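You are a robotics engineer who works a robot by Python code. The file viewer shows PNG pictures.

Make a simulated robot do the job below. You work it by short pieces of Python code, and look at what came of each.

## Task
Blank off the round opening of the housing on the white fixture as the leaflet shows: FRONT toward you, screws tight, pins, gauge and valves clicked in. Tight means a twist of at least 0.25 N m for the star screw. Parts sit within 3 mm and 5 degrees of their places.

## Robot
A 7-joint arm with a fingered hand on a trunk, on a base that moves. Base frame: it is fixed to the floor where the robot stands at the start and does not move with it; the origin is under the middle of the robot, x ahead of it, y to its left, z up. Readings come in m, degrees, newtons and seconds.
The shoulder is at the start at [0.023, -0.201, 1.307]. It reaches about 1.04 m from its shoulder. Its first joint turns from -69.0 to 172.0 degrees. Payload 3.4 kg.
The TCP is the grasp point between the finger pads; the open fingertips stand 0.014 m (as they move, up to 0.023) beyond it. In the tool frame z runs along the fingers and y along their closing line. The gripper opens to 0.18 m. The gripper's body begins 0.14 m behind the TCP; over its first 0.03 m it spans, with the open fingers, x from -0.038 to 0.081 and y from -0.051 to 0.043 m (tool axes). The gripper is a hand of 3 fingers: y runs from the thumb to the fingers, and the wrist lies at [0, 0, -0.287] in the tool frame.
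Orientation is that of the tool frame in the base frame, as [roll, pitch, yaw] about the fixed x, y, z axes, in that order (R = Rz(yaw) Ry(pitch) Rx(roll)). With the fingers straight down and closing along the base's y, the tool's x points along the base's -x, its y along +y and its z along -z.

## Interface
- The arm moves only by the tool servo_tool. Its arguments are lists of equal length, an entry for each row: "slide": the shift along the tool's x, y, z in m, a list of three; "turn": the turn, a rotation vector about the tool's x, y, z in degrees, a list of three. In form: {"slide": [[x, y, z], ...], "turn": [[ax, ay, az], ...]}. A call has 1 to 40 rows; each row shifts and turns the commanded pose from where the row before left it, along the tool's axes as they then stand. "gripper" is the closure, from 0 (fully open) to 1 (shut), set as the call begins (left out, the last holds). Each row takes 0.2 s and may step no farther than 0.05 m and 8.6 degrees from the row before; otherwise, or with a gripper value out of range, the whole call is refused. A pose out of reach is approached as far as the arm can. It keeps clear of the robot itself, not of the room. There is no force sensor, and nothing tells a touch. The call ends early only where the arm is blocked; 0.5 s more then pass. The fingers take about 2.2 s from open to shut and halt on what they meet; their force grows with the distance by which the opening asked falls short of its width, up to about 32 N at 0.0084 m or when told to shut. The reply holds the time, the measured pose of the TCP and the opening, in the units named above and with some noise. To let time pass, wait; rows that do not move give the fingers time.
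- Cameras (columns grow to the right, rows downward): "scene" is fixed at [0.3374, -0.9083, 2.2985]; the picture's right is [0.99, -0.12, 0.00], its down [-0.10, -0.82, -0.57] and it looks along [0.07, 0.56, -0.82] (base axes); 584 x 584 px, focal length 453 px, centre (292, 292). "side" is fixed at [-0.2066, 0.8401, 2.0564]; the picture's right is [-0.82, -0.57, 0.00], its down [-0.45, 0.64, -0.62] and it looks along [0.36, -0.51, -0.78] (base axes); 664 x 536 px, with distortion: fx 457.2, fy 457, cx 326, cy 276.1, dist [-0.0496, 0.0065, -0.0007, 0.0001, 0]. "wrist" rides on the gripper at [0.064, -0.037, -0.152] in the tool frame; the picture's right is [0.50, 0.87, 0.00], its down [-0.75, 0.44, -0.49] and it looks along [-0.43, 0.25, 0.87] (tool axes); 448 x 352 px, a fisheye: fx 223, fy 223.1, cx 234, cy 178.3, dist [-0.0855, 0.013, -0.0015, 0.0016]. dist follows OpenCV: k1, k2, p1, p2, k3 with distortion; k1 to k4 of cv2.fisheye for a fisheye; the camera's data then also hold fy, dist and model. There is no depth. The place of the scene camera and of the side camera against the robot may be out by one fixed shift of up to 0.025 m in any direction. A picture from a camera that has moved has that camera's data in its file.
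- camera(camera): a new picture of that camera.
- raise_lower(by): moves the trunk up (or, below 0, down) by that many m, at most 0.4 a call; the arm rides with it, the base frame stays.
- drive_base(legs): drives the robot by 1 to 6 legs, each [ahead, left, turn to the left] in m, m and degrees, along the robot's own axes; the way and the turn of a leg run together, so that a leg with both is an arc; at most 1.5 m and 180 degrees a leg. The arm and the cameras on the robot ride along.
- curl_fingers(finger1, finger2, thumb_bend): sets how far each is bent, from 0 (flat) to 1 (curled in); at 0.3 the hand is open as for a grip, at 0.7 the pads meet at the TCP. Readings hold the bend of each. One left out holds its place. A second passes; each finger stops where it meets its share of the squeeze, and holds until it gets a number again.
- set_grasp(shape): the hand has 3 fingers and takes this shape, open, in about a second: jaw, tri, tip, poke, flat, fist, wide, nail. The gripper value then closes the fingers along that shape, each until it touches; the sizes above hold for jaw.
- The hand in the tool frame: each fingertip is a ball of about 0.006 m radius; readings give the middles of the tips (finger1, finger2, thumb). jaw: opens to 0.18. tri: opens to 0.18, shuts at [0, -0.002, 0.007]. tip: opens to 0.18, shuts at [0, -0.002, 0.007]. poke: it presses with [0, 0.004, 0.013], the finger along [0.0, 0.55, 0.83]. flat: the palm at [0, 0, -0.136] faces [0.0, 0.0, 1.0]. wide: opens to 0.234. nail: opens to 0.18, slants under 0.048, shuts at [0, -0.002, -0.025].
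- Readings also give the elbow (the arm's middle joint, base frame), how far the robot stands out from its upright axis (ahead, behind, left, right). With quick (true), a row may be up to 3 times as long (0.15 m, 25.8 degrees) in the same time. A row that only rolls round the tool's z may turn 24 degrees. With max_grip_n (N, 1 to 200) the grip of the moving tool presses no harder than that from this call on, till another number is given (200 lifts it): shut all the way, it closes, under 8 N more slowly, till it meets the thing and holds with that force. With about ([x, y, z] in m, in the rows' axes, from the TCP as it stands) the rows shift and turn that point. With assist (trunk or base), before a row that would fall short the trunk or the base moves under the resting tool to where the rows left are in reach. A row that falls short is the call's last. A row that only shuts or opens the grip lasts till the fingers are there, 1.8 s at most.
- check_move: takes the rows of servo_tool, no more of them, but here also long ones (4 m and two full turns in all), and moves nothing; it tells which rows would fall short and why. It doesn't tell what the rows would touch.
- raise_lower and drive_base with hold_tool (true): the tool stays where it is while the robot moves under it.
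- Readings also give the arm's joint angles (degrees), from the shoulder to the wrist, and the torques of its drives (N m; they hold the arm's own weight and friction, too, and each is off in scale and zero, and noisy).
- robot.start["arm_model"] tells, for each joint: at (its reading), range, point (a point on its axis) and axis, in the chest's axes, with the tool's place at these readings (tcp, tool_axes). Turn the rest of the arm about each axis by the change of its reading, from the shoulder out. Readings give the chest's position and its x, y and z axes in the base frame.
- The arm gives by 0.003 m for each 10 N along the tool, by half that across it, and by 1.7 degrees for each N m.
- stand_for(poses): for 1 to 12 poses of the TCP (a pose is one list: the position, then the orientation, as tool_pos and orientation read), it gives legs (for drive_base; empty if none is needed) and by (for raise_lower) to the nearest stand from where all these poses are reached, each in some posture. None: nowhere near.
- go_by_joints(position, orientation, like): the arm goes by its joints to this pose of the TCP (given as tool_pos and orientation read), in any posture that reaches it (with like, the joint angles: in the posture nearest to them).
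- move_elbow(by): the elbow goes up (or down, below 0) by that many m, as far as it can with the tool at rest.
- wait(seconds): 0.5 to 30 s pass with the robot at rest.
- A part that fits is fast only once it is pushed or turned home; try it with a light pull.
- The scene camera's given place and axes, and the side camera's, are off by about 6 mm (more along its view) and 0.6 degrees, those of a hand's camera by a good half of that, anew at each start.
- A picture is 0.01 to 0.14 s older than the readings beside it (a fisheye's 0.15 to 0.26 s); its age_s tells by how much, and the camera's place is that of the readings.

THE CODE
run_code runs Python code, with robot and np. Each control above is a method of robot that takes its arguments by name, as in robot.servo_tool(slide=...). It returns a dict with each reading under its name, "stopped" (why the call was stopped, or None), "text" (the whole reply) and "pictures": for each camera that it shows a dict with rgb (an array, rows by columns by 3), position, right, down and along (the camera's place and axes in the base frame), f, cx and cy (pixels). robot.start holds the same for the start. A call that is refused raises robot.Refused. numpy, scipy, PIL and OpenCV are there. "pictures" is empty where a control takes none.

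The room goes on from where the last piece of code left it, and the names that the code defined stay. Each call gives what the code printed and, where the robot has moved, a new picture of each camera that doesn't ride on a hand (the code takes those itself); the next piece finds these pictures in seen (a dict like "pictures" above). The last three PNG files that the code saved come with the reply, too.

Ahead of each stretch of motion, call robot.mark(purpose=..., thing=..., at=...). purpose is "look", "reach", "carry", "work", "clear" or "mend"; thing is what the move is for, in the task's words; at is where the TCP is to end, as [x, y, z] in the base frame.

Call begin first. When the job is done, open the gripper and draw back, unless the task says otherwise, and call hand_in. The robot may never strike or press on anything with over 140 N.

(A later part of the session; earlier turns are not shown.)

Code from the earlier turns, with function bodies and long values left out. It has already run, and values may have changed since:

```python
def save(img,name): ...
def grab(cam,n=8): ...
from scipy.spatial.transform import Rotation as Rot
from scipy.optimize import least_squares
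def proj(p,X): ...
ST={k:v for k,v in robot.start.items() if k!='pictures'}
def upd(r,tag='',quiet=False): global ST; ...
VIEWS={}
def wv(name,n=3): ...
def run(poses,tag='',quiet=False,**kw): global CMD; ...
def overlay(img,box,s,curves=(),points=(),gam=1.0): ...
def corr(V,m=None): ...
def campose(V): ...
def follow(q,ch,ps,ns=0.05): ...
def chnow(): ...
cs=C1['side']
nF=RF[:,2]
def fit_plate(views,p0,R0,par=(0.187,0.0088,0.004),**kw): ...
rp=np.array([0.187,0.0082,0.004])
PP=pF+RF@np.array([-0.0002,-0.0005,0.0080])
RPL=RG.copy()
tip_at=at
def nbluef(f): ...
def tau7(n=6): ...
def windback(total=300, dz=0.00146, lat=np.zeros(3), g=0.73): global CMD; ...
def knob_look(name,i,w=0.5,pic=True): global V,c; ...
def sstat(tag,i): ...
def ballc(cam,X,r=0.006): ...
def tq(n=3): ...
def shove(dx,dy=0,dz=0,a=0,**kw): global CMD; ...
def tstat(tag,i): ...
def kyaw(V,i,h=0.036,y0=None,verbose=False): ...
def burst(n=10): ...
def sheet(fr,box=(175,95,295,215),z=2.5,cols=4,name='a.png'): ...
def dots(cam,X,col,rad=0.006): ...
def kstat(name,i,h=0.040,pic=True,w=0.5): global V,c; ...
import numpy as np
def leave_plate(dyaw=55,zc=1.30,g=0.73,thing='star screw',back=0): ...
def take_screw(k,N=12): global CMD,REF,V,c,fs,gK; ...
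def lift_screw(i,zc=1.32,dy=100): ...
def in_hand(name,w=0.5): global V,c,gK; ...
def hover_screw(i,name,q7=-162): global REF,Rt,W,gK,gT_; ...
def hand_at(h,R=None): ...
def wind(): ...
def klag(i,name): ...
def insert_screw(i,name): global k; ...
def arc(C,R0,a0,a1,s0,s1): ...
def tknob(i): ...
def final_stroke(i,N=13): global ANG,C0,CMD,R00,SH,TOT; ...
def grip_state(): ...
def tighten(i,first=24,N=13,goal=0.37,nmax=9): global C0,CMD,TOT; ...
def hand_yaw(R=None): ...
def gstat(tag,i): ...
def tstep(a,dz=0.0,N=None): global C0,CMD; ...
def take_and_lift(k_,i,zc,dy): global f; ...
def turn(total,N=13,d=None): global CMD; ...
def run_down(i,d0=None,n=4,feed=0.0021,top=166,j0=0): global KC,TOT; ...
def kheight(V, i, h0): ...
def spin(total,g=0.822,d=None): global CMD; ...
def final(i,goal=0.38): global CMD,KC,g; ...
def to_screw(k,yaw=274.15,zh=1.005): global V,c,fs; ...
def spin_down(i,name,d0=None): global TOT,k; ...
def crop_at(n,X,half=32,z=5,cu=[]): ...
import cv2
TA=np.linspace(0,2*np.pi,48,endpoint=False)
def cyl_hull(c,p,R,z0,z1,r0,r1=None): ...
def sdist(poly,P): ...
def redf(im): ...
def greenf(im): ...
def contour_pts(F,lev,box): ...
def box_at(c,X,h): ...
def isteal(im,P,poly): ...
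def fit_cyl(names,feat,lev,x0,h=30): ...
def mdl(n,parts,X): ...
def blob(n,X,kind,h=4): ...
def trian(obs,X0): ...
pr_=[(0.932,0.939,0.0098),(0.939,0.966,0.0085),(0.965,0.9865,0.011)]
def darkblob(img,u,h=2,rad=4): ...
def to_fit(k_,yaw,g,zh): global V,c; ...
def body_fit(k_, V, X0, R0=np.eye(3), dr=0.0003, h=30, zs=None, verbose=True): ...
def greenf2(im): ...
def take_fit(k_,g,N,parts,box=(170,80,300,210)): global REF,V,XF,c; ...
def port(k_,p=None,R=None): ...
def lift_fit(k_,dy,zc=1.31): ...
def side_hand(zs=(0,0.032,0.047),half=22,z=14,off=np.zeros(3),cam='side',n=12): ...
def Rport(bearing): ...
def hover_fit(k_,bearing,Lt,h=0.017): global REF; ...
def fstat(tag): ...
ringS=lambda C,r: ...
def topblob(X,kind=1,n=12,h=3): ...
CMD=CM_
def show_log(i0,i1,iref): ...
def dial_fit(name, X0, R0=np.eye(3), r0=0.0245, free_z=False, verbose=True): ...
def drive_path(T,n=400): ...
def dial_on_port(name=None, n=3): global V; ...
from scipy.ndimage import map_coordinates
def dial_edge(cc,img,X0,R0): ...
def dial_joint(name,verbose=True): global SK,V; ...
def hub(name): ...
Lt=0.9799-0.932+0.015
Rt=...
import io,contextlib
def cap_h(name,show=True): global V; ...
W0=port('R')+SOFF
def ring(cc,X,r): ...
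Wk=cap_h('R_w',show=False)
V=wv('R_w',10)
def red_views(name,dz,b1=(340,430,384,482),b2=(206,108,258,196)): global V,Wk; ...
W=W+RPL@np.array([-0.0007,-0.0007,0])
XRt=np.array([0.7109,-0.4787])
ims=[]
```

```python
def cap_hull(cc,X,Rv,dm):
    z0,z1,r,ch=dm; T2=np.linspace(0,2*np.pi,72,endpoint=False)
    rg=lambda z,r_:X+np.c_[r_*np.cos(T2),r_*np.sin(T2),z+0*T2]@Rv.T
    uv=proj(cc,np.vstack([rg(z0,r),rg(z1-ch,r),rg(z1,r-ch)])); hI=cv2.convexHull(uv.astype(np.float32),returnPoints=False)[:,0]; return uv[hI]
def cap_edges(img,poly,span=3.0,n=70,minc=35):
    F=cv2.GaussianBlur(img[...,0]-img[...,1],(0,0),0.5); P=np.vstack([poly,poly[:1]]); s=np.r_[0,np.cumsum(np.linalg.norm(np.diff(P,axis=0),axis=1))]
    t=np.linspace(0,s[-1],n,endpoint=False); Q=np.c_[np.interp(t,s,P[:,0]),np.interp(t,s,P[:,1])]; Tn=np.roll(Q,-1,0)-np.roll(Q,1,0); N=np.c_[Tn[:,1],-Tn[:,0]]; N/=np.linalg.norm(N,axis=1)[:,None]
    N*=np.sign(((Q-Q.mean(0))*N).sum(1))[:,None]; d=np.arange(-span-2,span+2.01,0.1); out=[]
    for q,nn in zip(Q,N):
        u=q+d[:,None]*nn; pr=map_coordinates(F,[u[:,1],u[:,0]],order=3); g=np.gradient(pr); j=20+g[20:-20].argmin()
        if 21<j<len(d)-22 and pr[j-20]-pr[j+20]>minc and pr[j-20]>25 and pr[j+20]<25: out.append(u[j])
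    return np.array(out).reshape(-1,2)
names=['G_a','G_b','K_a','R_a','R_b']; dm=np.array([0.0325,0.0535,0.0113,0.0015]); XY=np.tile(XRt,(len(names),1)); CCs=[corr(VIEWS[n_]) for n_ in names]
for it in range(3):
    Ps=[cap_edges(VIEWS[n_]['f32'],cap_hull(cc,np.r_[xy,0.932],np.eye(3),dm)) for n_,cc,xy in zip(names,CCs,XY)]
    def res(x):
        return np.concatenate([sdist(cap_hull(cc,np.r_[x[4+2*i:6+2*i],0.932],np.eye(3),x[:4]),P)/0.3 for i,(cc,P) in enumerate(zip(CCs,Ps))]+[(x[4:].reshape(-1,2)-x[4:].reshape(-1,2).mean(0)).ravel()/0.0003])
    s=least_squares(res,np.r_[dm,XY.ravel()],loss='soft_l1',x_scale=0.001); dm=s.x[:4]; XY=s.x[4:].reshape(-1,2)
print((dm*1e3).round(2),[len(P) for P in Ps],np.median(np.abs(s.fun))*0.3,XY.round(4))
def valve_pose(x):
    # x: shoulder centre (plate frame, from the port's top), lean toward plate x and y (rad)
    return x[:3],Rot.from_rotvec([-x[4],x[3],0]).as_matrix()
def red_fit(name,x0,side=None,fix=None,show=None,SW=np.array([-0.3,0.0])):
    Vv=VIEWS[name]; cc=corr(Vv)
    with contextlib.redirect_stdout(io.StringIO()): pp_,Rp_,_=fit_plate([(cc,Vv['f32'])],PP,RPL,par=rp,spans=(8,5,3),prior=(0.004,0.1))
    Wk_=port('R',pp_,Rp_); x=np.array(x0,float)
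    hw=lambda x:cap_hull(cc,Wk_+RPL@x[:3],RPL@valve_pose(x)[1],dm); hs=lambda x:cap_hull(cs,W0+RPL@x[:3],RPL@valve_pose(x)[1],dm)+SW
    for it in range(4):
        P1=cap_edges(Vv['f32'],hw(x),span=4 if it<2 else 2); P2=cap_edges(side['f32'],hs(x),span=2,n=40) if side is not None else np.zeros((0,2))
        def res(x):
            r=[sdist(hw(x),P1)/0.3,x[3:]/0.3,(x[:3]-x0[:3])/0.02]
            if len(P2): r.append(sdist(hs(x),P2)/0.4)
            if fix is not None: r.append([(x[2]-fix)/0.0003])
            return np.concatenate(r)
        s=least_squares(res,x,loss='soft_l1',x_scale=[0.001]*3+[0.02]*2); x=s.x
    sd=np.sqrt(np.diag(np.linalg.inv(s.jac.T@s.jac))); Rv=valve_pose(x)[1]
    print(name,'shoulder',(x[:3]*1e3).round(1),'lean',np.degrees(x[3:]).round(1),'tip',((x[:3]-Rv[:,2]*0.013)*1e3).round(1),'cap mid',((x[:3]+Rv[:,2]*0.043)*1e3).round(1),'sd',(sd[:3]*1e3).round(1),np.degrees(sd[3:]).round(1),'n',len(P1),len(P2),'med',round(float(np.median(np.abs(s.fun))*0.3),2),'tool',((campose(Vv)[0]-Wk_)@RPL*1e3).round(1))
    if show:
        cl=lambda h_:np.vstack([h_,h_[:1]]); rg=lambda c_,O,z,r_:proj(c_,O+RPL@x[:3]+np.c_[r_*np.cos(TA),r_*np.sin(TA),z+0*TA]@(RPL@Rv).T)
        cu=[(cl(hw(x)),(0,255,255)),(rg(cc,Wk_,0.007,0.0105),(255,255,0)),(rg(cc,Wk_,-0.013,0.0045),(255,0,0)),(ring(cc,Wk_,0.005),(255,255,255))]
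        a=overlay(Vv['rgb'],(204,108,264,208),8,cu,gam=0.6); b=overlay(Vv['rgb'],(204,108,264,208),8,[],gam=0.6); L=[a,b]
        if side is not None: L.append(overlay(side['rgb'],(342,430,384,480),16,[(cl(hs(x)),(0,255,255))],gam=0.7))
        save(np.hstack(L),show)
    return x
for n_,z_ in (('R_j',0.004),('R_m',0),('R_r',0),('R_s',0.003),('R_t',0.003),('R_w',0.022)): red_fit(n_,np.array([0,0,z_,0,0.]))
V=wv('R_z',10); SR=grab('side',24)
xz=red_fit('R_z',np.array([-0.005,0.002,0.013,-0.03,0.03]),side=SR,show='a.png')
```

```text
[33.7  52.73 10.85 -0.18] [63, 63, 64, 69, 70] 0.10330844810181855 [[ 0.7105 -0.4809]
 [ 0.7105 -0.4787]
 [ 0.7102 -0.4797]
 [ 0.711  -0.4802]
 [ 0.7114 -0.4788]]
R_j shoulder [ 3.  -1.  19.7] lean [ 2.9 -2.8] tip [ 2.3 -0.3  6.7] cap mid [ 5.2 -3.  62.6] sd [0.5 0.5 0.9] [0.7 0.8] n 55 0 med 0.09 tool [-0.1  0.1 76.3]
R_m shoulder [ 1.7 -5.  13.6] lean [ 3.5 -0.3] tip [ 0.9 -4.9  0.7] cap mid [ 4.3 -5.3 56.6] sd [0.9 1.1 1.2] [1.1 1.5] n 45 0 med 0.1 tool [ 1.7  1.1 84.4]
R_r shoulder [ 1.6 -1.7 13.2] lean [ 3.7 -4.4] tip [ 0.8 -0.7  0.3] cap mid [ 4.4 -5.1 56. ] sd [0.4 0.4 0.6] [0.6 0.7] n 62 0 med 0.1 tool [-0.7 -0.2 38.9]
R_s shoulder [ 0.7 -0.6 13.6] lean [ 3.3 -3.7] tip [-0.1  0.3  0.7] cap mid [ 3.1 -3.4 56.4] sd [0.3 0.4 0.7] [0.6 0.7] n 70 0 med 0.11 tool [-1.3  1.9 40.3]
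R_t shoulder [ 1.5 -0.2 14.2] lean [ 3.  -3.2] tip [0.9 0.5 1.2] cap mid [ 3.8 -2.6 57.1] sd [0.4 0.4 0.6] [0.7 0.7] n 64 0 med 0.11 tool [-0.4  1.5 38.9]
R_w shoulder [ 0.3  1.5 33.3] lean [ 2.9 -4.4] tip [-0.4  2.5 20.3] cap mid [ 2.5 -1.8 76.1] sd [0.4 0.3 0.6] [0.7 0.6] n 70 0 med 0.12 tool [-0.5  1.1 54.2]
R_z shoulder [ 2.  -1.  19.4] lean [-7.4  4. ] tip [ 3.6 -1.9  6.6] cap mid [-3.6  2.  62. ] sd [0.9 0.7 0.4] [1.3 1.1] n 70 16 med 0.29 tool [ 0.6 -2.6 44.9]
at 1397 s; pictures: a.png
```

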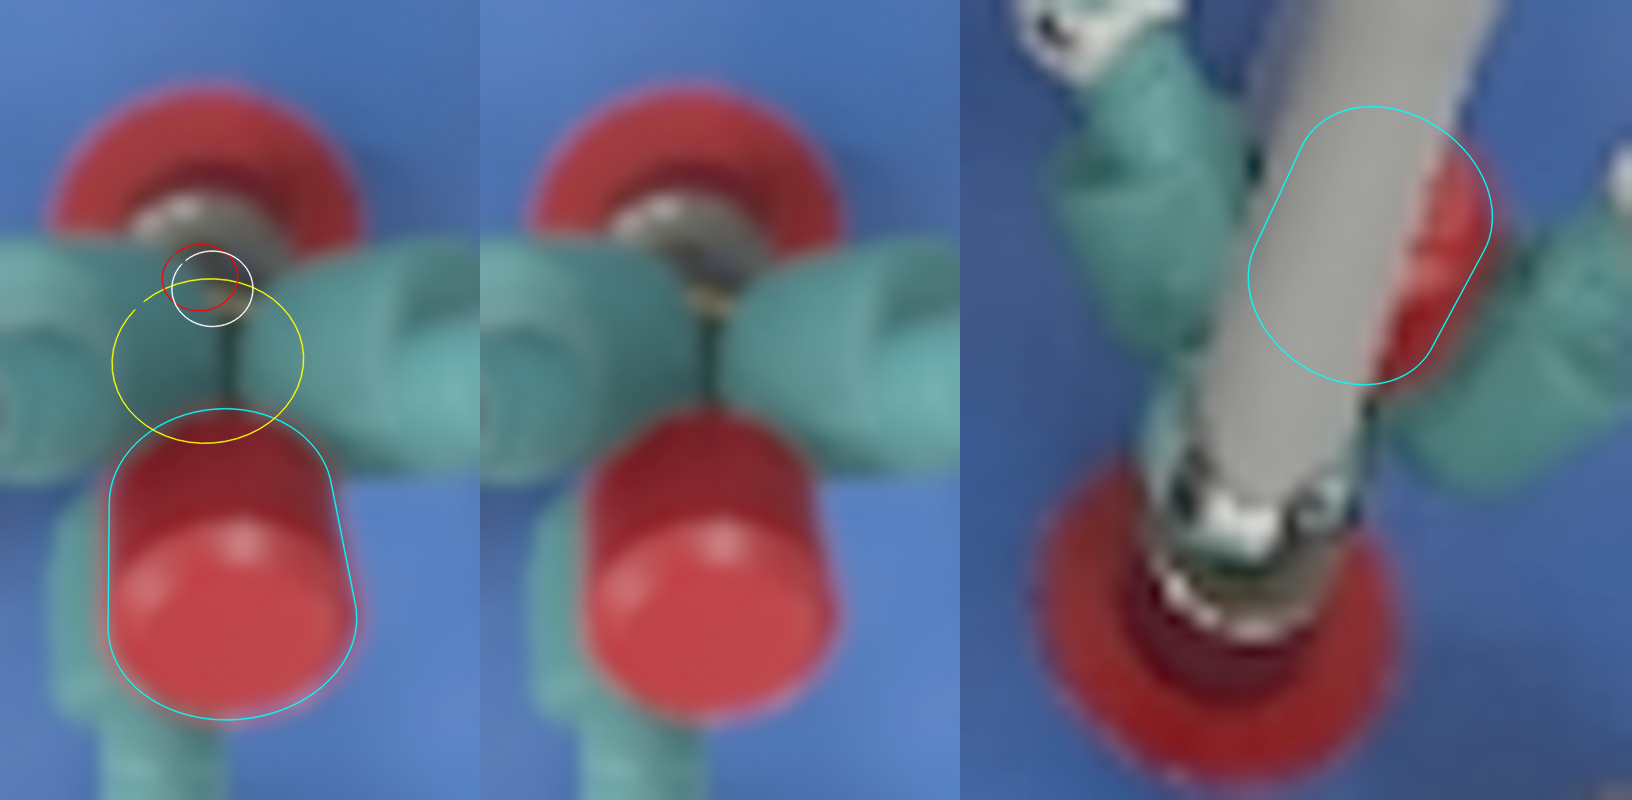

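```python
names=['R_r','R_t','R_s']; dm=np.array([0.0335,0.0535,0.0117,0.001]); WW=[]; CCs=[]
for n_ in names:
    cc=corr(VIEWS[n_]); CCs.append(cc)
    with contextlib.redirect_stdout(io.StringIO()): pp_,Rp_,_=fit_plate([(cc,VIEWS[n_]['f32'])],PP,RPL,par=rp,spans=(8,5,3),prior=(0.004,0.1))
    WW.append(port('R',pp_,Rp_))
LN=np.zeros((3,2))
def hull_l(cc,Wk_,ln,dm): 
    Rv=Rot.from_rotvec([-ln[1],ln[0],0]).as_matrix(); return cap_hull(cc,Wk_+RPL@(Rv[:,2]*0.006-[0,0,0.006]),RPL@Rv,dm)
for it in range(4):
    Ps=[cap_edges(VIEWS[n_]['f32'],hull_l(cc,w_,ln,dm),span=4 if it<2 else 2) for n_,cc,w_,ln in zip(names,CCs,WW,LN)]
    res=lambda x:np.concatenate([sdist(hull_l(cc,w_,x[4+2*i:6+2*i],x[:4]),P)/0.3 for i,(cc,w_,P) in enumerate(zip(CCs,WW,Ps))]+[[(x[1]-0.0535)/0.0003]])
    s=least_squares(res,np.r_[dm,LN.ravel()],loss='soft_l1',x_scale=[0.001]*4+[0.02]*6); dm=s.x[:4]; LN=s.x[4:].reshape(-1,2)
print((dm*1e3).round(2),np.degrees(LN).round(1),np.median(np.abs(s.fun))*0.3)
for n_,z_ in (('R_e',0.03),('R_f',0.008),('R_h',0.006),('R_i',0.005),('R_j',0.004),('R_m',0),('R_r',0),('R_s',0.001),('R_t',0.001),('R_u',0.001),('R_w',0.022),('R_x',0.013)): red_fit(n_,np.array([0,0,z_,0,0.]))
red_fit('R_y',np.array([0,0,0.013,-0.12,0.]))
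xz=red_fit('R_z',np.array([-0.003,0.002,0.013,-0.06,0.05]))
xz=red_fit('R_z',xz,side=SR,show='a.png')
```

```text
[35.61 53.47 11.73 -0.37] [[ 0.9 -1. ]
 [-0.5  2.2]
 [-0.9  1. ]] 0.09993617770662312
R_e shoulder [ 2.9 -0.1 24.9] lean [-1.7  1.6] tip [ 3.3 -0.5 11.9] cap mid [ 1.7  1.1 67.9] sd [0.8 0.8 0.7] [1.2 1.3] n 60 0 med 0.11 tool [ 1.5 -0.9 77.8]
R_f shoulder [ 2.8 -0.5  5.5] lean [-6.2  4.4] tip [ 4.2 -1.5 -7.3] cap mid [-1.9  2.8 48.2] sd [1.3 1.2 0.6] [1.8 1.8] n 51 0 med 0.1 tool [-2.1  0.  58.2]
R_h shoulder [1.  1.8 1.1] lean [-4.1  2.4] tip [  1.9   1.3 -11.8] cap mid [-2.1  3.6 44. ] sd [1.2 0.3 0.6] [1.5 0.1] n 52 0 med 0.09 tool [-2.9  0.1 50.1]
R_i shoulder [-8.1 11.6  1.2] lean [ 7.6 -9.8] tip [ -9.8  13.8 -11.5] cap mid [-2.4  4.3 43.2] sd [1.3 0.4 0.9] [1.5 0.1] n 53 0 med 0.27 tool [-1.4 -1.1 49.5]
R_j shoulder [1.6 1.  3.1] lean [-0.3  0.7] tip [ 1.7  0.8 -9.9] cap mid [ 1.4  1.5 46.1] sd [0.7 0.7 0.9] [1.  1.1] n 55 0 med 0.09 tool [-0.1  0.1 76.3]
R_m shoulder [-0.9 -2.6 -3.9] lean [1.4 2.2] tip [ -1.3  -3.1 -16.9] cap mid [ 0.2 -0.9 39. ] sd [1.2 1.4 1.2] [1.5 1.9] n 45 0 med 0.11 tool [ 1.7  1.1 84.4]
R_r shoulder [ 0.6 -0.6 -0.9] lean [-0.1 -0. ] tip [  0.6  -0.6 -13.9] cap mid [ 0.5 -0.6 42.1] sd [0.6 0.6 0.6] [0.9 1. ] n 60 0 med 0.1 tool [-0.7 -0.2 38.9]
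R_s shoulder [-0.2  0.5 -0.3] lean [-0.8  0.7] tip [ -0.1   0.3 -13.3] cap mid [-0.8  1.  42.7] sd [0.6 0.6 0.6] [1. 1.] n 70 0 med 0.1 tool [-1.3  1.9 40.3]
R_t shoulder [1.  0.3 0.6] lean [-1.5  1.9] tip [  1.3  -0.1 -12.4] cap mid [-0.2  1.8 43.5] sd [0.6 0.7 0.5] [1.  1.1] n 63 0 med 0.1 tool [-0.4  1.5 38.9]
R_u shoulder [ 0.5 -0.4  0.8] lean [-1.2  2.1] tip [  0.8  -0.9 -12.2] cap mid [-0.3  1.1 43.7] sd [0.6 0.7 0.5] [0.9 1. ] n 70 0 med 0.1 tool [-0.4  0.3 35.8]
R_w shoulder [-0.4  3.  20.4] lean [-1.3 -0.5] tip [-0.1  3.1  7.4] cap mid [-1.4  2.7 63.4] sd [0.8 0.6 0.6] [1.1 1. ] n 70 0 med 0.1 tool [-0.5  1.1 54.2]
R_x shoulder [ 4.3 -1.  13.5] lean [-6.2 -0.7] tip [ 5.7 -0.9  0.5] cap mid [-0.3 -1.5 56.2] sd [0.9 0.6 0.5] [1.3 1. ] n 70 0 med 0.12 tool [ 1.7 -2.6 46.2]
R_y shoulder [ 4.2 -2.  14.2] lean [-12.3   1.6] tip [ 7.  -2.3  1.5] cap mid [-4.9 -0.8 56.2] sd [1.1 0.8 0.3] [1.6 1.2] n 70 0 med 0.11 tool [ 0.3 -3.3 43.6]
R_z shoulder [-0.4  1.7 12.5] lean [-6.9  3.4] tip [ 1.2  1.  -0.4] cap mid [-5.5  4.3 55.1] sd [1.  0.9 0.4] [1.4 1.3] n 70 0 med 0.1 tool [ 0.6 -2.6 44.9]
R_z shoulder [-3.9  4.8 15.1] lean [-0.7 -2.4] tip [-3.7  5.3  2.1] cap mid [-4.4  3.  58.1] sd [0.7 0.5 0.5] [1.  0.9] n 70 17 med 0.1 tool [ 0.6 -2.6 44.9]
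at 1397 s; pictures: a.png
```

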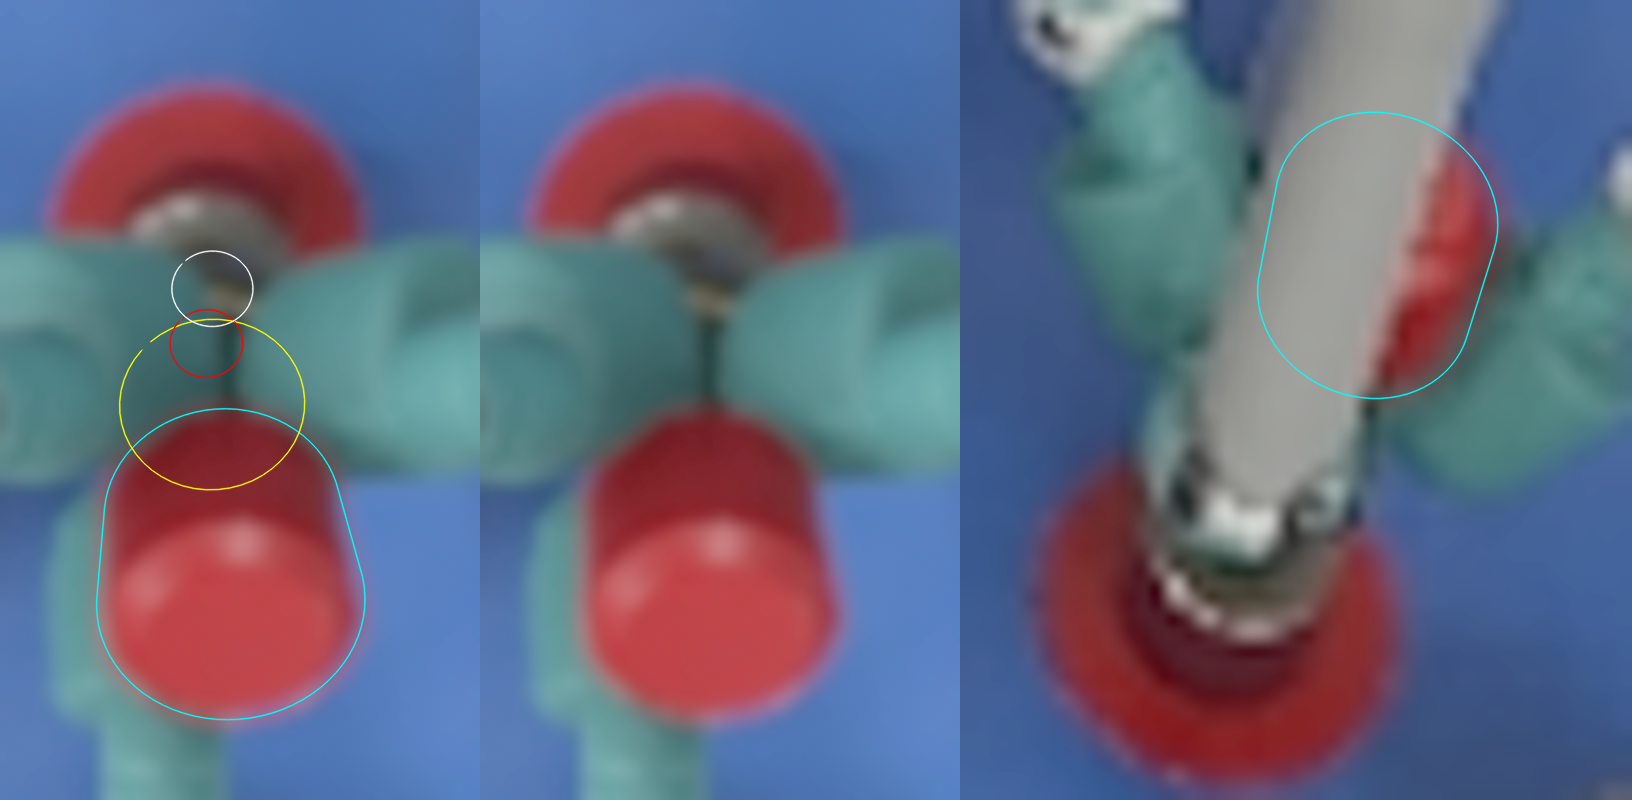

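```python
V=wv('R_z',30); ims=[]
for n_ in ('R_w','R_x','R_y','R_z'):
    Vv=VIEWS[n_]; cc=corr(Vv)
    with contextlib.redirect_stdout(io.StringIO()): pp_,Rp_,_=fit_plate([(cc,Vv['f32'])],PP,RPL,par=rp,spans=(8,5,3),prior=(0.004,0.1))
    w_=port('R',pp_,Rp_); u=proj(cc,w_[None])[0]; x0,y0=int(u[0]),int(u[1])
    im=np.clip(Vv['f32']*1.7,0,255).astype(np.uint8); b=(x0-13,y0-15,x0+14,y0+12)
    ims.append(np.vstack([overlay(im,b,16,[],gam=0.9),overlay(im,b,16,[(ring(cc,w_,0.005)+[-0.5,-0.3],(255,255,255)),(ring(cc,w_,0.012)+[-0.5,-0.3],(255,255,255))],gam=0.9)]))
save(np.hstack(ims),'a.png')
```

```text
at 1397 s; pictures: a.png
```

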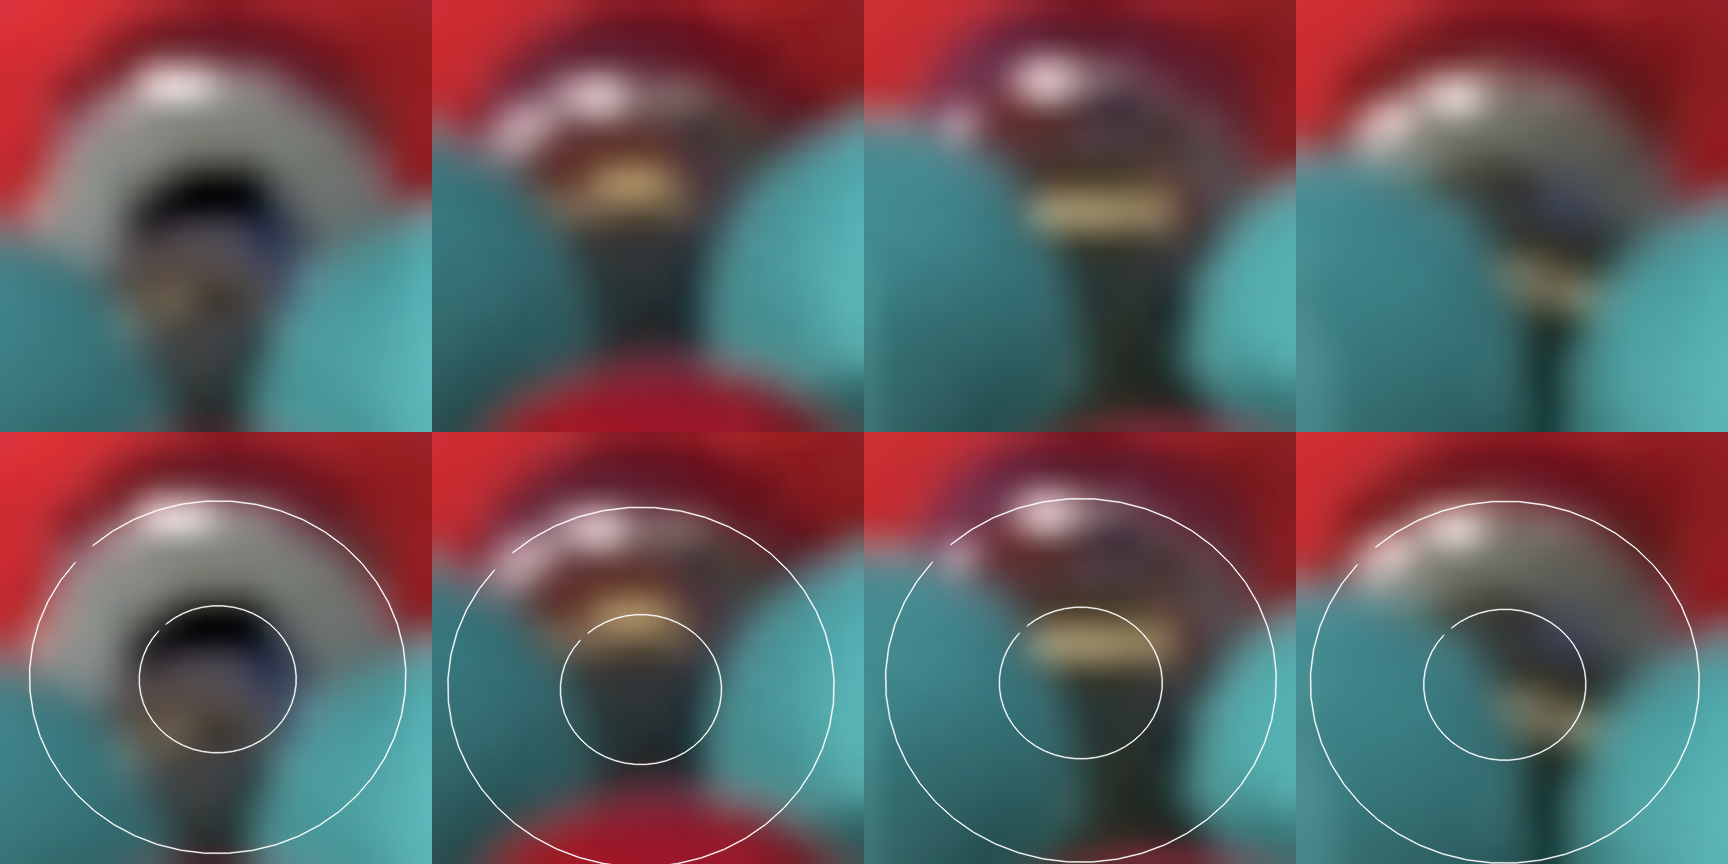

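```python
Wk=cap_h('R_z',show=False)
lean=np.radians([-7.0,3.7]); rv=-(RPL@np.array([-lean[1],lean[0],0])); Ptip=Wk+RPL@np.array([0.001,0.0007,0]); p0,R0=CMD
robot.mark(purpose='mend',thing='red valve',at=list(map(float,Ptip+nF*0.042)))
ps=[]
for u_ in (0.25,0.5,0.75,1.0):
    Q=Rot.from_rotvec(rv*u_).as_matrix(); ps.append((Ptip+Q@(p0-Ptip)+RPL@np.array([-0.0007,0.0002,-0.003])*u_,Q@R0))
run(ps,'upright',quiet=True); f=fstat('upright')
V=wv('R_aa',6); SR=grab('side',12); xz=red_fit('R_aa',np.array([0,0,0.011,0,0.]),show='a.png'); xz2=red_fit('R_aa',xz,side=SR,show='b.png')
```

```text
tool [ 0.6 -2.6 44.9]
upright F [ 0.2 -0.4  2.3] M [-0.01 -0.01 -0.07] tip meas [ -3.3   2.2 -17.9] cmd -20.0 w 0.0142 q7 40.7 tau7 0.18
     r [14.8 15.1 12.7] z [7.3 7.9 7.2] t 1398.3
R_aa shoulder [-1.3 -1.4  9.9] lean [-4.2 -8.9] tip [-0.4  0.6 -2.9] cap mid [-4.4 -8.  52.2] sd [1.1 0.6 0.4] [1.7 0.9] n 70 0 med 0.1 tool [ 6.1 -5.4 43.5]
R_aa shoulder [-1.6 -1.4 10.2] lean [-3.6 -9.1] tip [-0.7  0.6 -2.6] cap mid [-4.3 -8.2 52.6] sd [0.8 0.5 0.3] [1.2 0.7] n 70 21 med 0.1 tool [ 6.1 -5.4 43.5]
at 1399 s; pictures: scene, side, a.png, b.png
```

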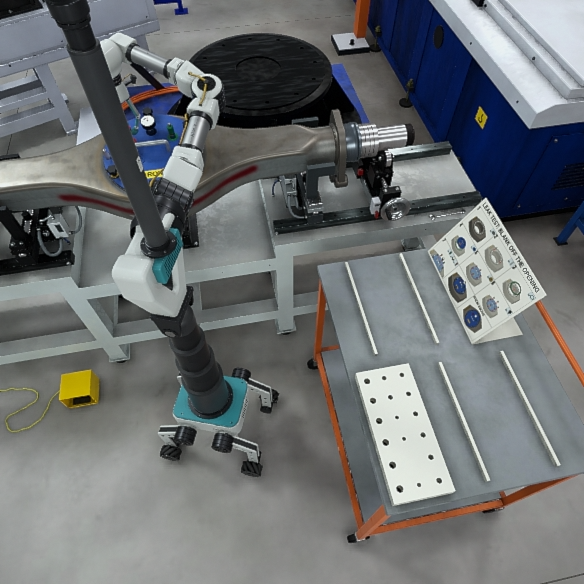

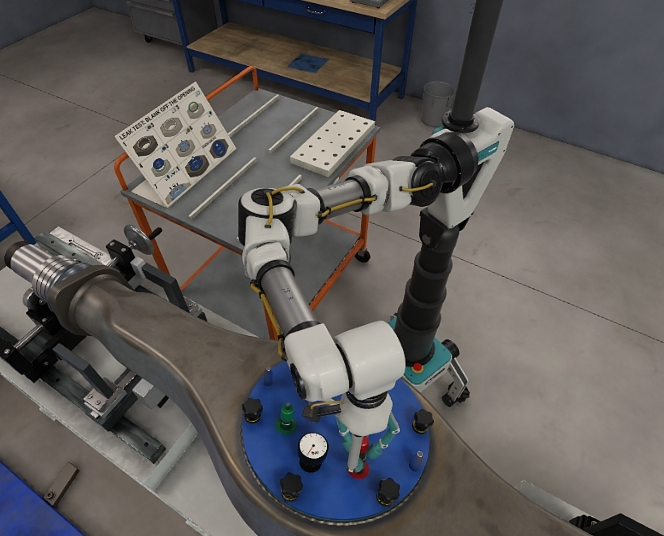

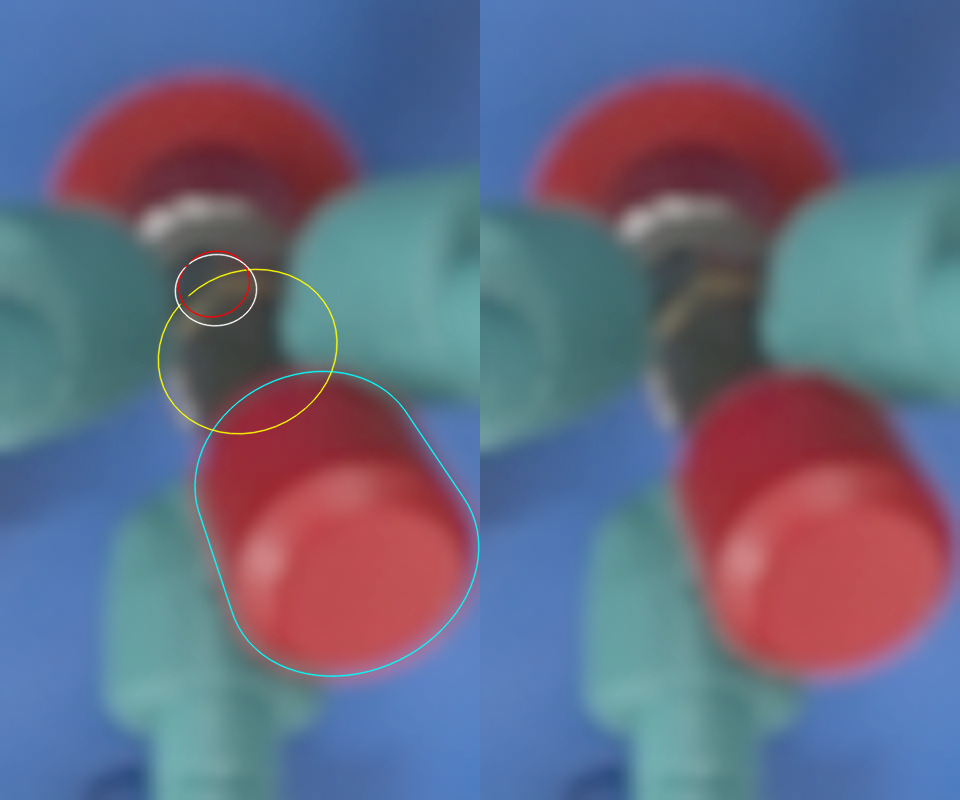

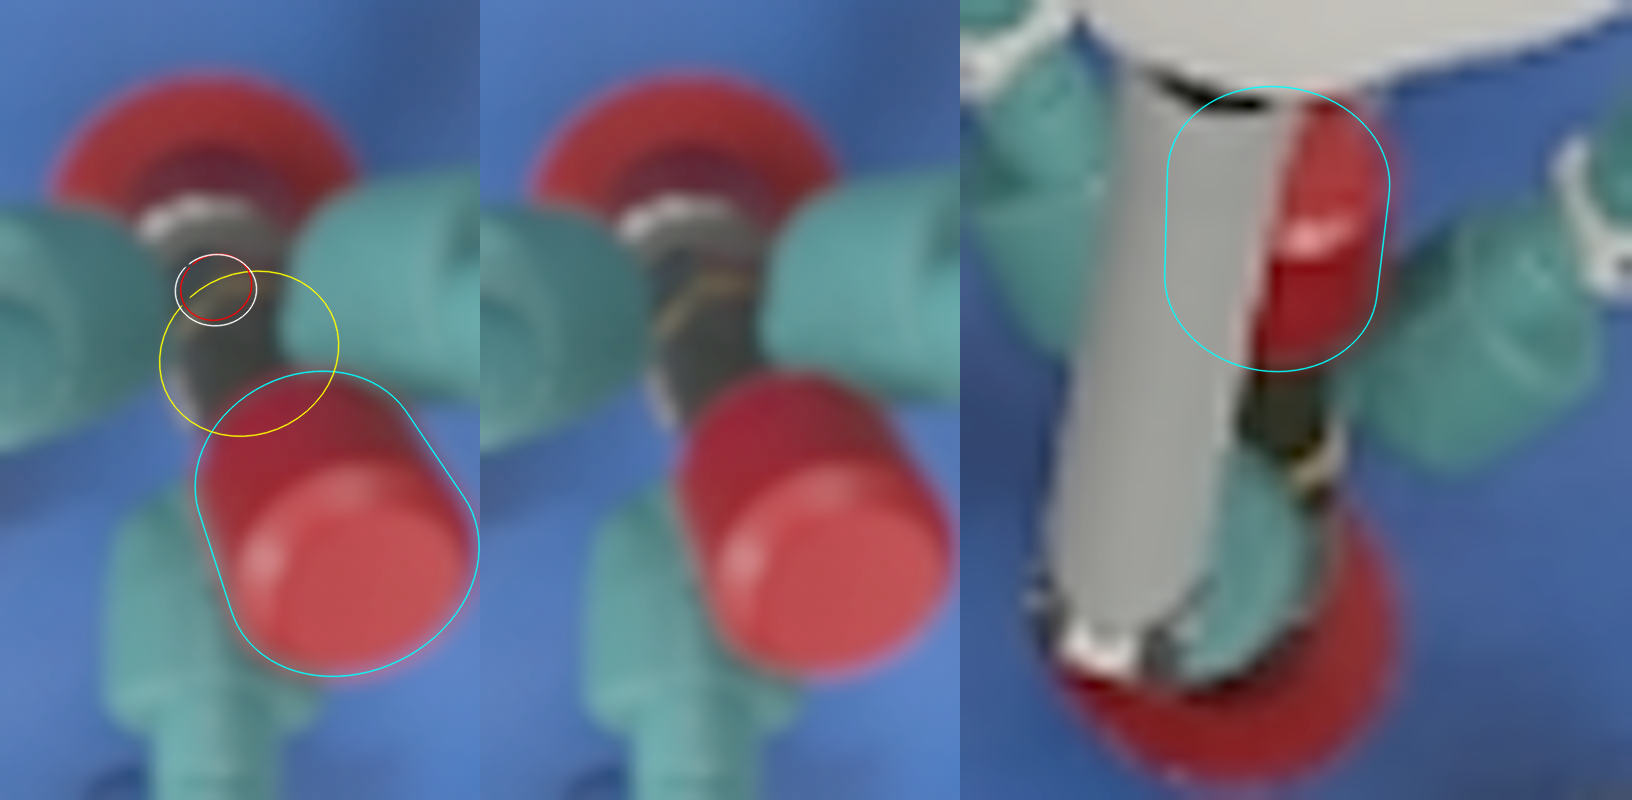

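```python
p0,R0=CMD
ps=[(p0+RPL@np.array(d_)*1e-3,R0) for d_ in ((1.1,1.9,-0.3),(2.2,3.8,-0.6),(3.3,5.6,-1.0),(3.5,5.7,-3.0),(3.7,5.7,-5.0),(3.9,5.7,-7.0))]
run(ps,'upright',quiet=True); f=fstat('upright'); print(ST['fingertips'])
V=wv('R_ab',6); SR=grab('side',12); xz=red_fit('R_ab',np.array([0,0,0.006,0,0.])); xz2=red_fit('R_ab',xz,side=SR,show='a.png')
```

```text
upright F [ 0.7 -0.3  0.6] M [ 0.01  0.05 -0.01] tip meas [  1.3   6.7 -27.1] cmd -27.0 w 0.0129 q7 40.6 tau7 0.24
     r [13.4 13.3 12.7] z [8.5 8.  7.2] t 1404.7
[[0.0119, 0.0061, 0.0085], [-0.0119, 0.006, 0.008], [-0.0002, -0.0127, 0.0072]]
R_ab shoulder [-3.6  0.6 10. ] lean [-5.3 -4.5] tip [-2.4  1.7 -3. ] cap mid [-7.5 -2.7 52.6] sd [1.4 0.8 0.3] [1.8 1.1] n 70 0 med 0.19 tool [ 9.4  0.  34.7]
R_ab shoulder [-2.5 -0.1 10. ] lean [-6.7 -3.4] tip [-1.   0.6 -2.9] cap mid [-7.6 -2.7 52.6] sd [1.2 0.7 0.3] [1.6 0.9] n 70 16 med 0.19 tool [ 9.4  0.  34.7]
at 1406 s; pictures: scene, side, a.png
```

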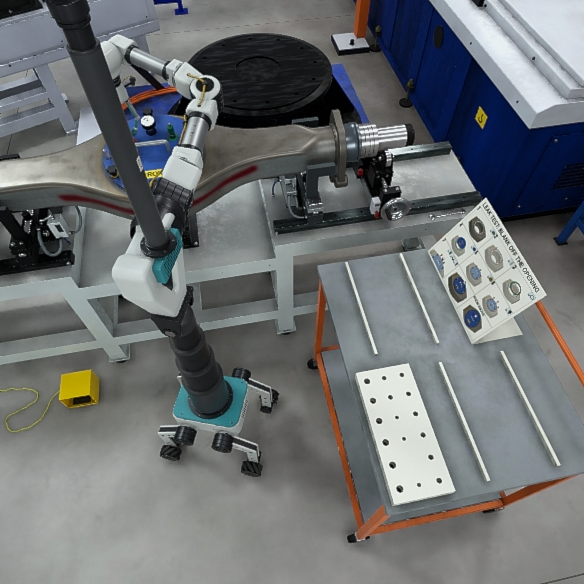

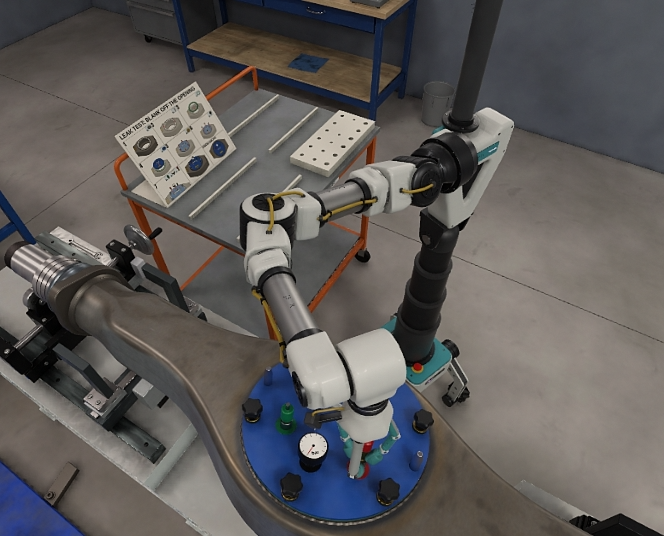

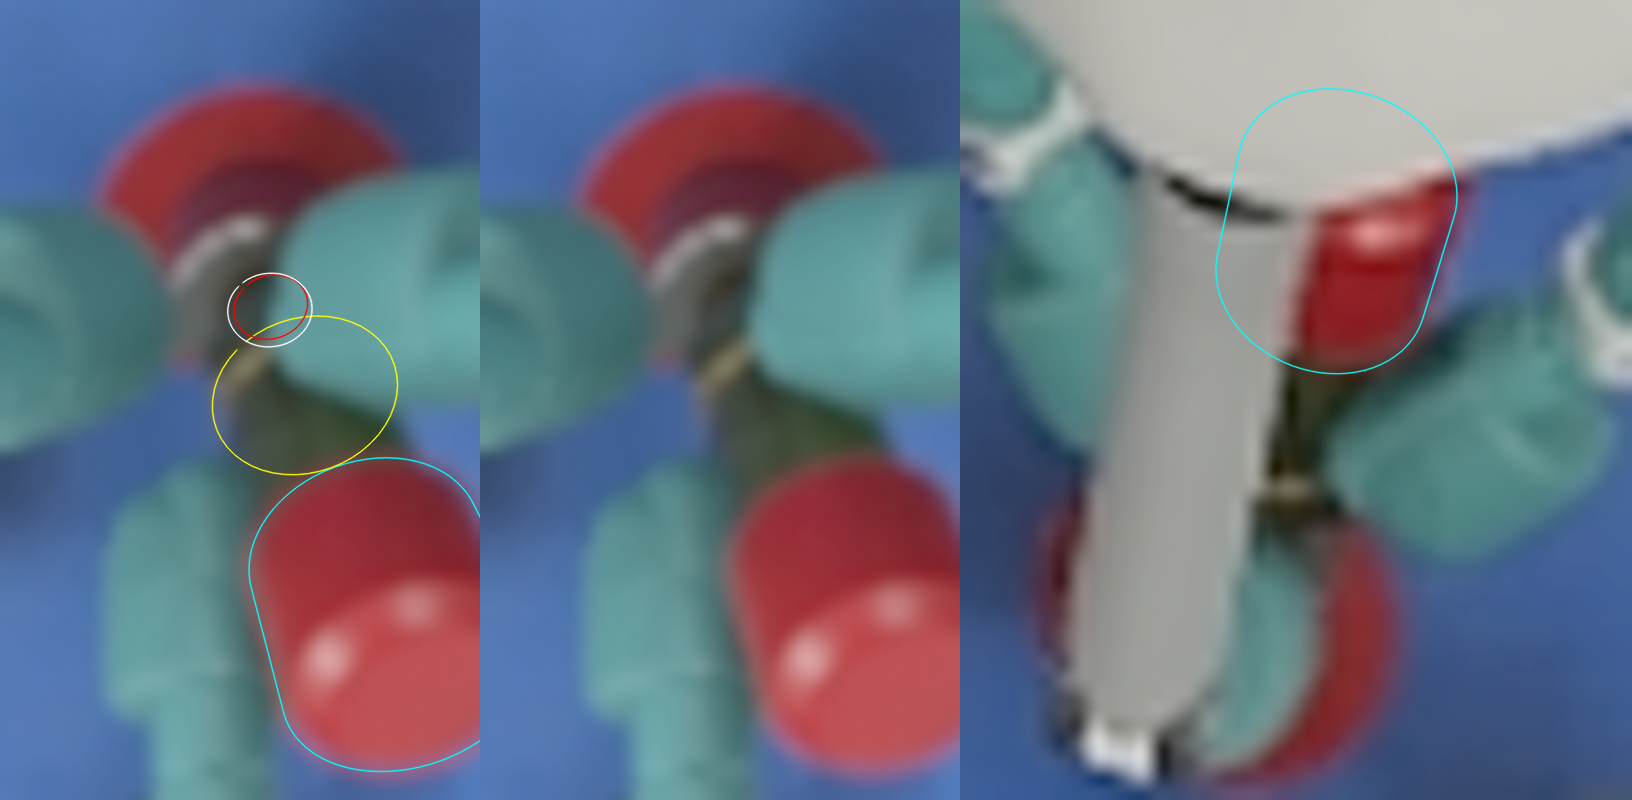

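```python
Wk=cap_h('R_ab',show=False); p0,R0=CMD
def lean_R(ln): return Rot.from_rotvec(RPL@np.array([-ln[1],ln[0],0])).as_matrix()
capm=np.array([-0.0080,-0.0027,0.0526]); tipv=np.array([0,0,-0.003]); ax=(capm-tipv)/np.linalg.norm(capm-tipv); ln=np.arcsin(ax[:2]); print(np.degrees(ln))
p1=Wk+RPL@(capm+ax*0.0065); R1=lean_R(ln)@Rt
robot.mark(purpose='mend',thing='red valve',at=list(map(float,p1)))
rv=Rot.from_matrix(R1@R0.T).as_rotvec(); ps=[(p0,R0)]*2+[(p0+(p1-p0)*u_,Rot.from_rotvec(rv*u_).as_matrix()@R0) for u_ in (0.15,0.4,0.7,0.9,1.0)]
q=follow(np.array(ST['joint angles']),chnow(),ps); print(q[0].round(0),q[1])
run(ps,'regrip',quiet=True,gripper=0.75,max_grip_n=200); upd(robot.wait(seconds=0.5),'wait',True); REF=dict(ST); fstat('round')
V=wv('R_ac',6); SR=grab('side',12); xz=red_fit('R_ac',xz2); xz2=red_fit('R_ac',xz,side=SR,show='a.png')
```

```text
tool [ 9.1  0.2 34.5]
[-8.1783 -2.7519]
[ 26. 118. -28.  97. -83.  76.  52.] 24.21796845045806
round F [0. 0. 0.] M [0. 0. 0.] tip meas [-1.3  4.5 -4.2] cmd -3.6 w 0.0454 q7 53.7 tau7 0.18
     r [29.4 28.9 28.7] z [6.8 7.1 7. ] t 1412.8
R_ac shoulder [-2.7  0.2 10.3] lean [-12.6  -3.6] tip [ 0.1  1.  -2.4] cap mid [-12.1  -2.5  52.2] sd [0.8 0.6 0.6] [1.2 1. ] n 67 0 med 0.1 tool [-8.1 -2.  57.3]
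R_ac shoulder [-2.9  0.3 10.6] lean [-12.2  -3.9] tip [-0.2  1.2 -2.1] cap mid [-12.   -2.6  52.5] sd [0.6 0.5 0.4] [0.9 0.7] n 67 16 med 0.1 tool [-8.1 -2.  57.3]
at 1413 s; pictures: scene, side, a.png
```

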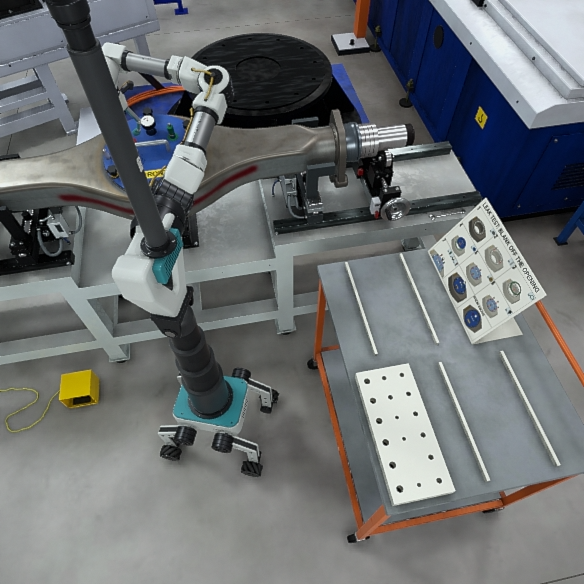

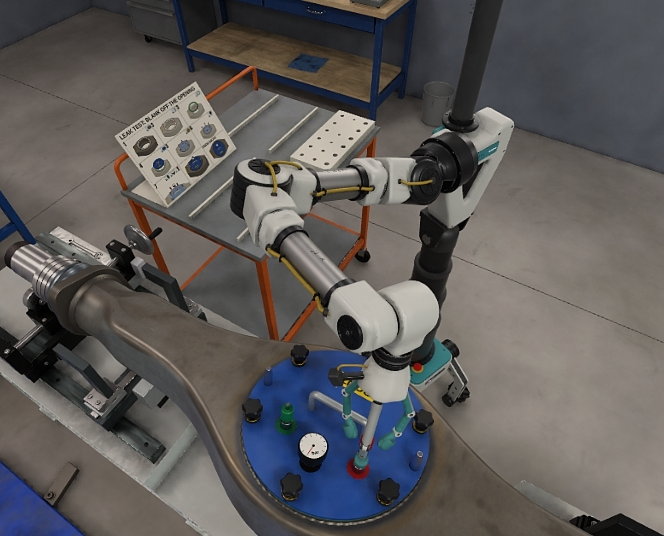

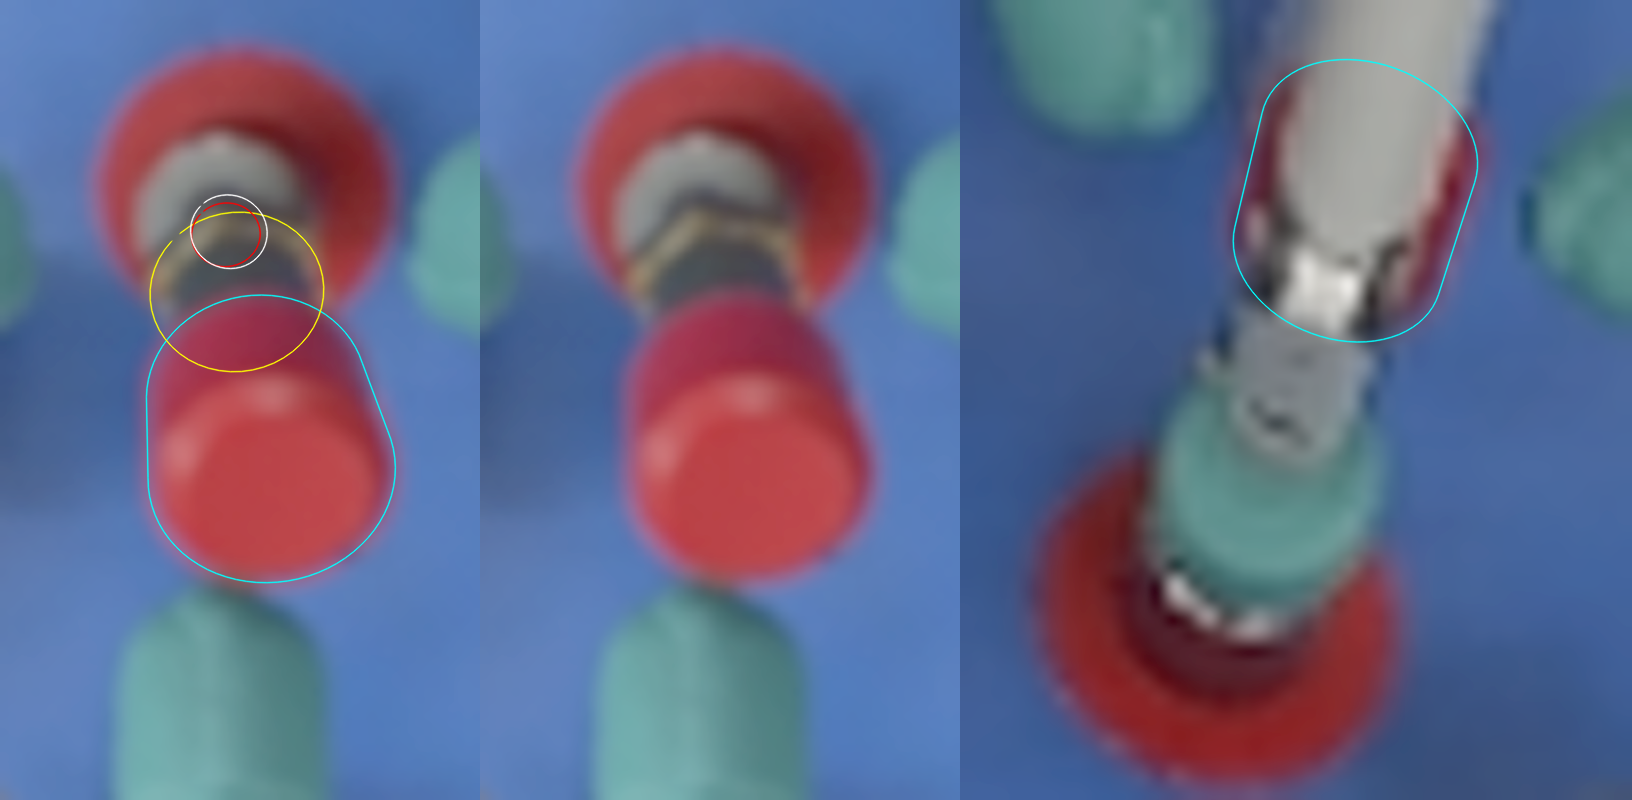

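```python
Wk=cap_h('R_ac',show=False); pm,Rm=campose(V); p0,R0=CMD
capm=np.array([-0.0120,-0.0026,0.0524]); tipv=np.array([0,0.0003,-0.0025]); ax=(capm-tipv)/np.linalg.norm(capm-tipv); ln=np.arcsin(ax[:2]); print(np.degrees(ln))
print('hand lean',np.degrees(np.arcsin((-Rm[:,2]@RPL)[:2])).round(1))
p1=p0+(Wk+RPL@(capm+ax*0.0075)-pm); R1=lean_R(ln)@Rt
rv=Rot.from_matrix(R1@R0.T).as_rotvec(); ps=[(p0+(p1-p0)*u_,Rot.from_rotvec(rv*u_).as_matrix()@R0) for u_ in (0.6,1.0)]
run(ps,'centre',quiet=True); upd(robot.wait(seconds=0.5),'wait',True); V=wv('R_ad',4); xz=red_fit('R_ad',xz2); REF=dict(ST)
pm,Rm=campose(V); Wk=cap_h('R_ad',show=False); cm=Wk+RPL@(xz[:3]+valve_pose(xz)[1][:,2]*0.043); dd=(cm-pm)@Rm; print('cap in hand',(dd*1e3).round(1))
if np.hypot(*dd[:2])<0.003:
    p1=p1+Rm@np.r_[dd[:2],0]
    run([(p1,R1)]*5,'close',quiet=True,gripper=0.915,max_grip_n=10); fstat('close')
    V=wv('R_ae',6); SR=grab('side',12); xz=red_fit('R_ae',xz,show='a.png')
```

```text
tool [-8.  -2.  57.3]
[-12.3131  -2.9541]
hand lean [-7.9 -2.8]
R_ad shoulder [-1.8 -0.7  9.5] lean [-13.5  -2.2] tip [ 1.2 -0.2 -3.2] cap mid [-11.9  -2.3  51.2] sd [0.6 0.6 0.6] [0.9 1. ] n 64 0 med 0.09 tool [-13.8  -2.5  60.1]
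tool [-13.8  -2.5  60.1]
cap in hand [0.3 0.  9.1]
close F [-0.8  0.5  6.6] M [0.01 0.01 0.01] tip meas [-3.4  4.9  4.1] cmd -0.4 w 0.0215 q7 58.3 tau7 0.18
     r [14.  10.8 14. ] z [6.1 4.8 6. ] t 1415.6
R_ae shoulder [ 11.4  -1.5 -31. ] lean [-46.7  38. ] tip [ 20.1  -8.6 -37.4] cap mid [-17.6  22.   -9.6] sd [0.6 1.3 2.7] [1.3 1.7] n 51 0 med 0.3 tool [-15.4  -1.8  64.5]
at 1417 s; pictures: scene, side, a.png
```

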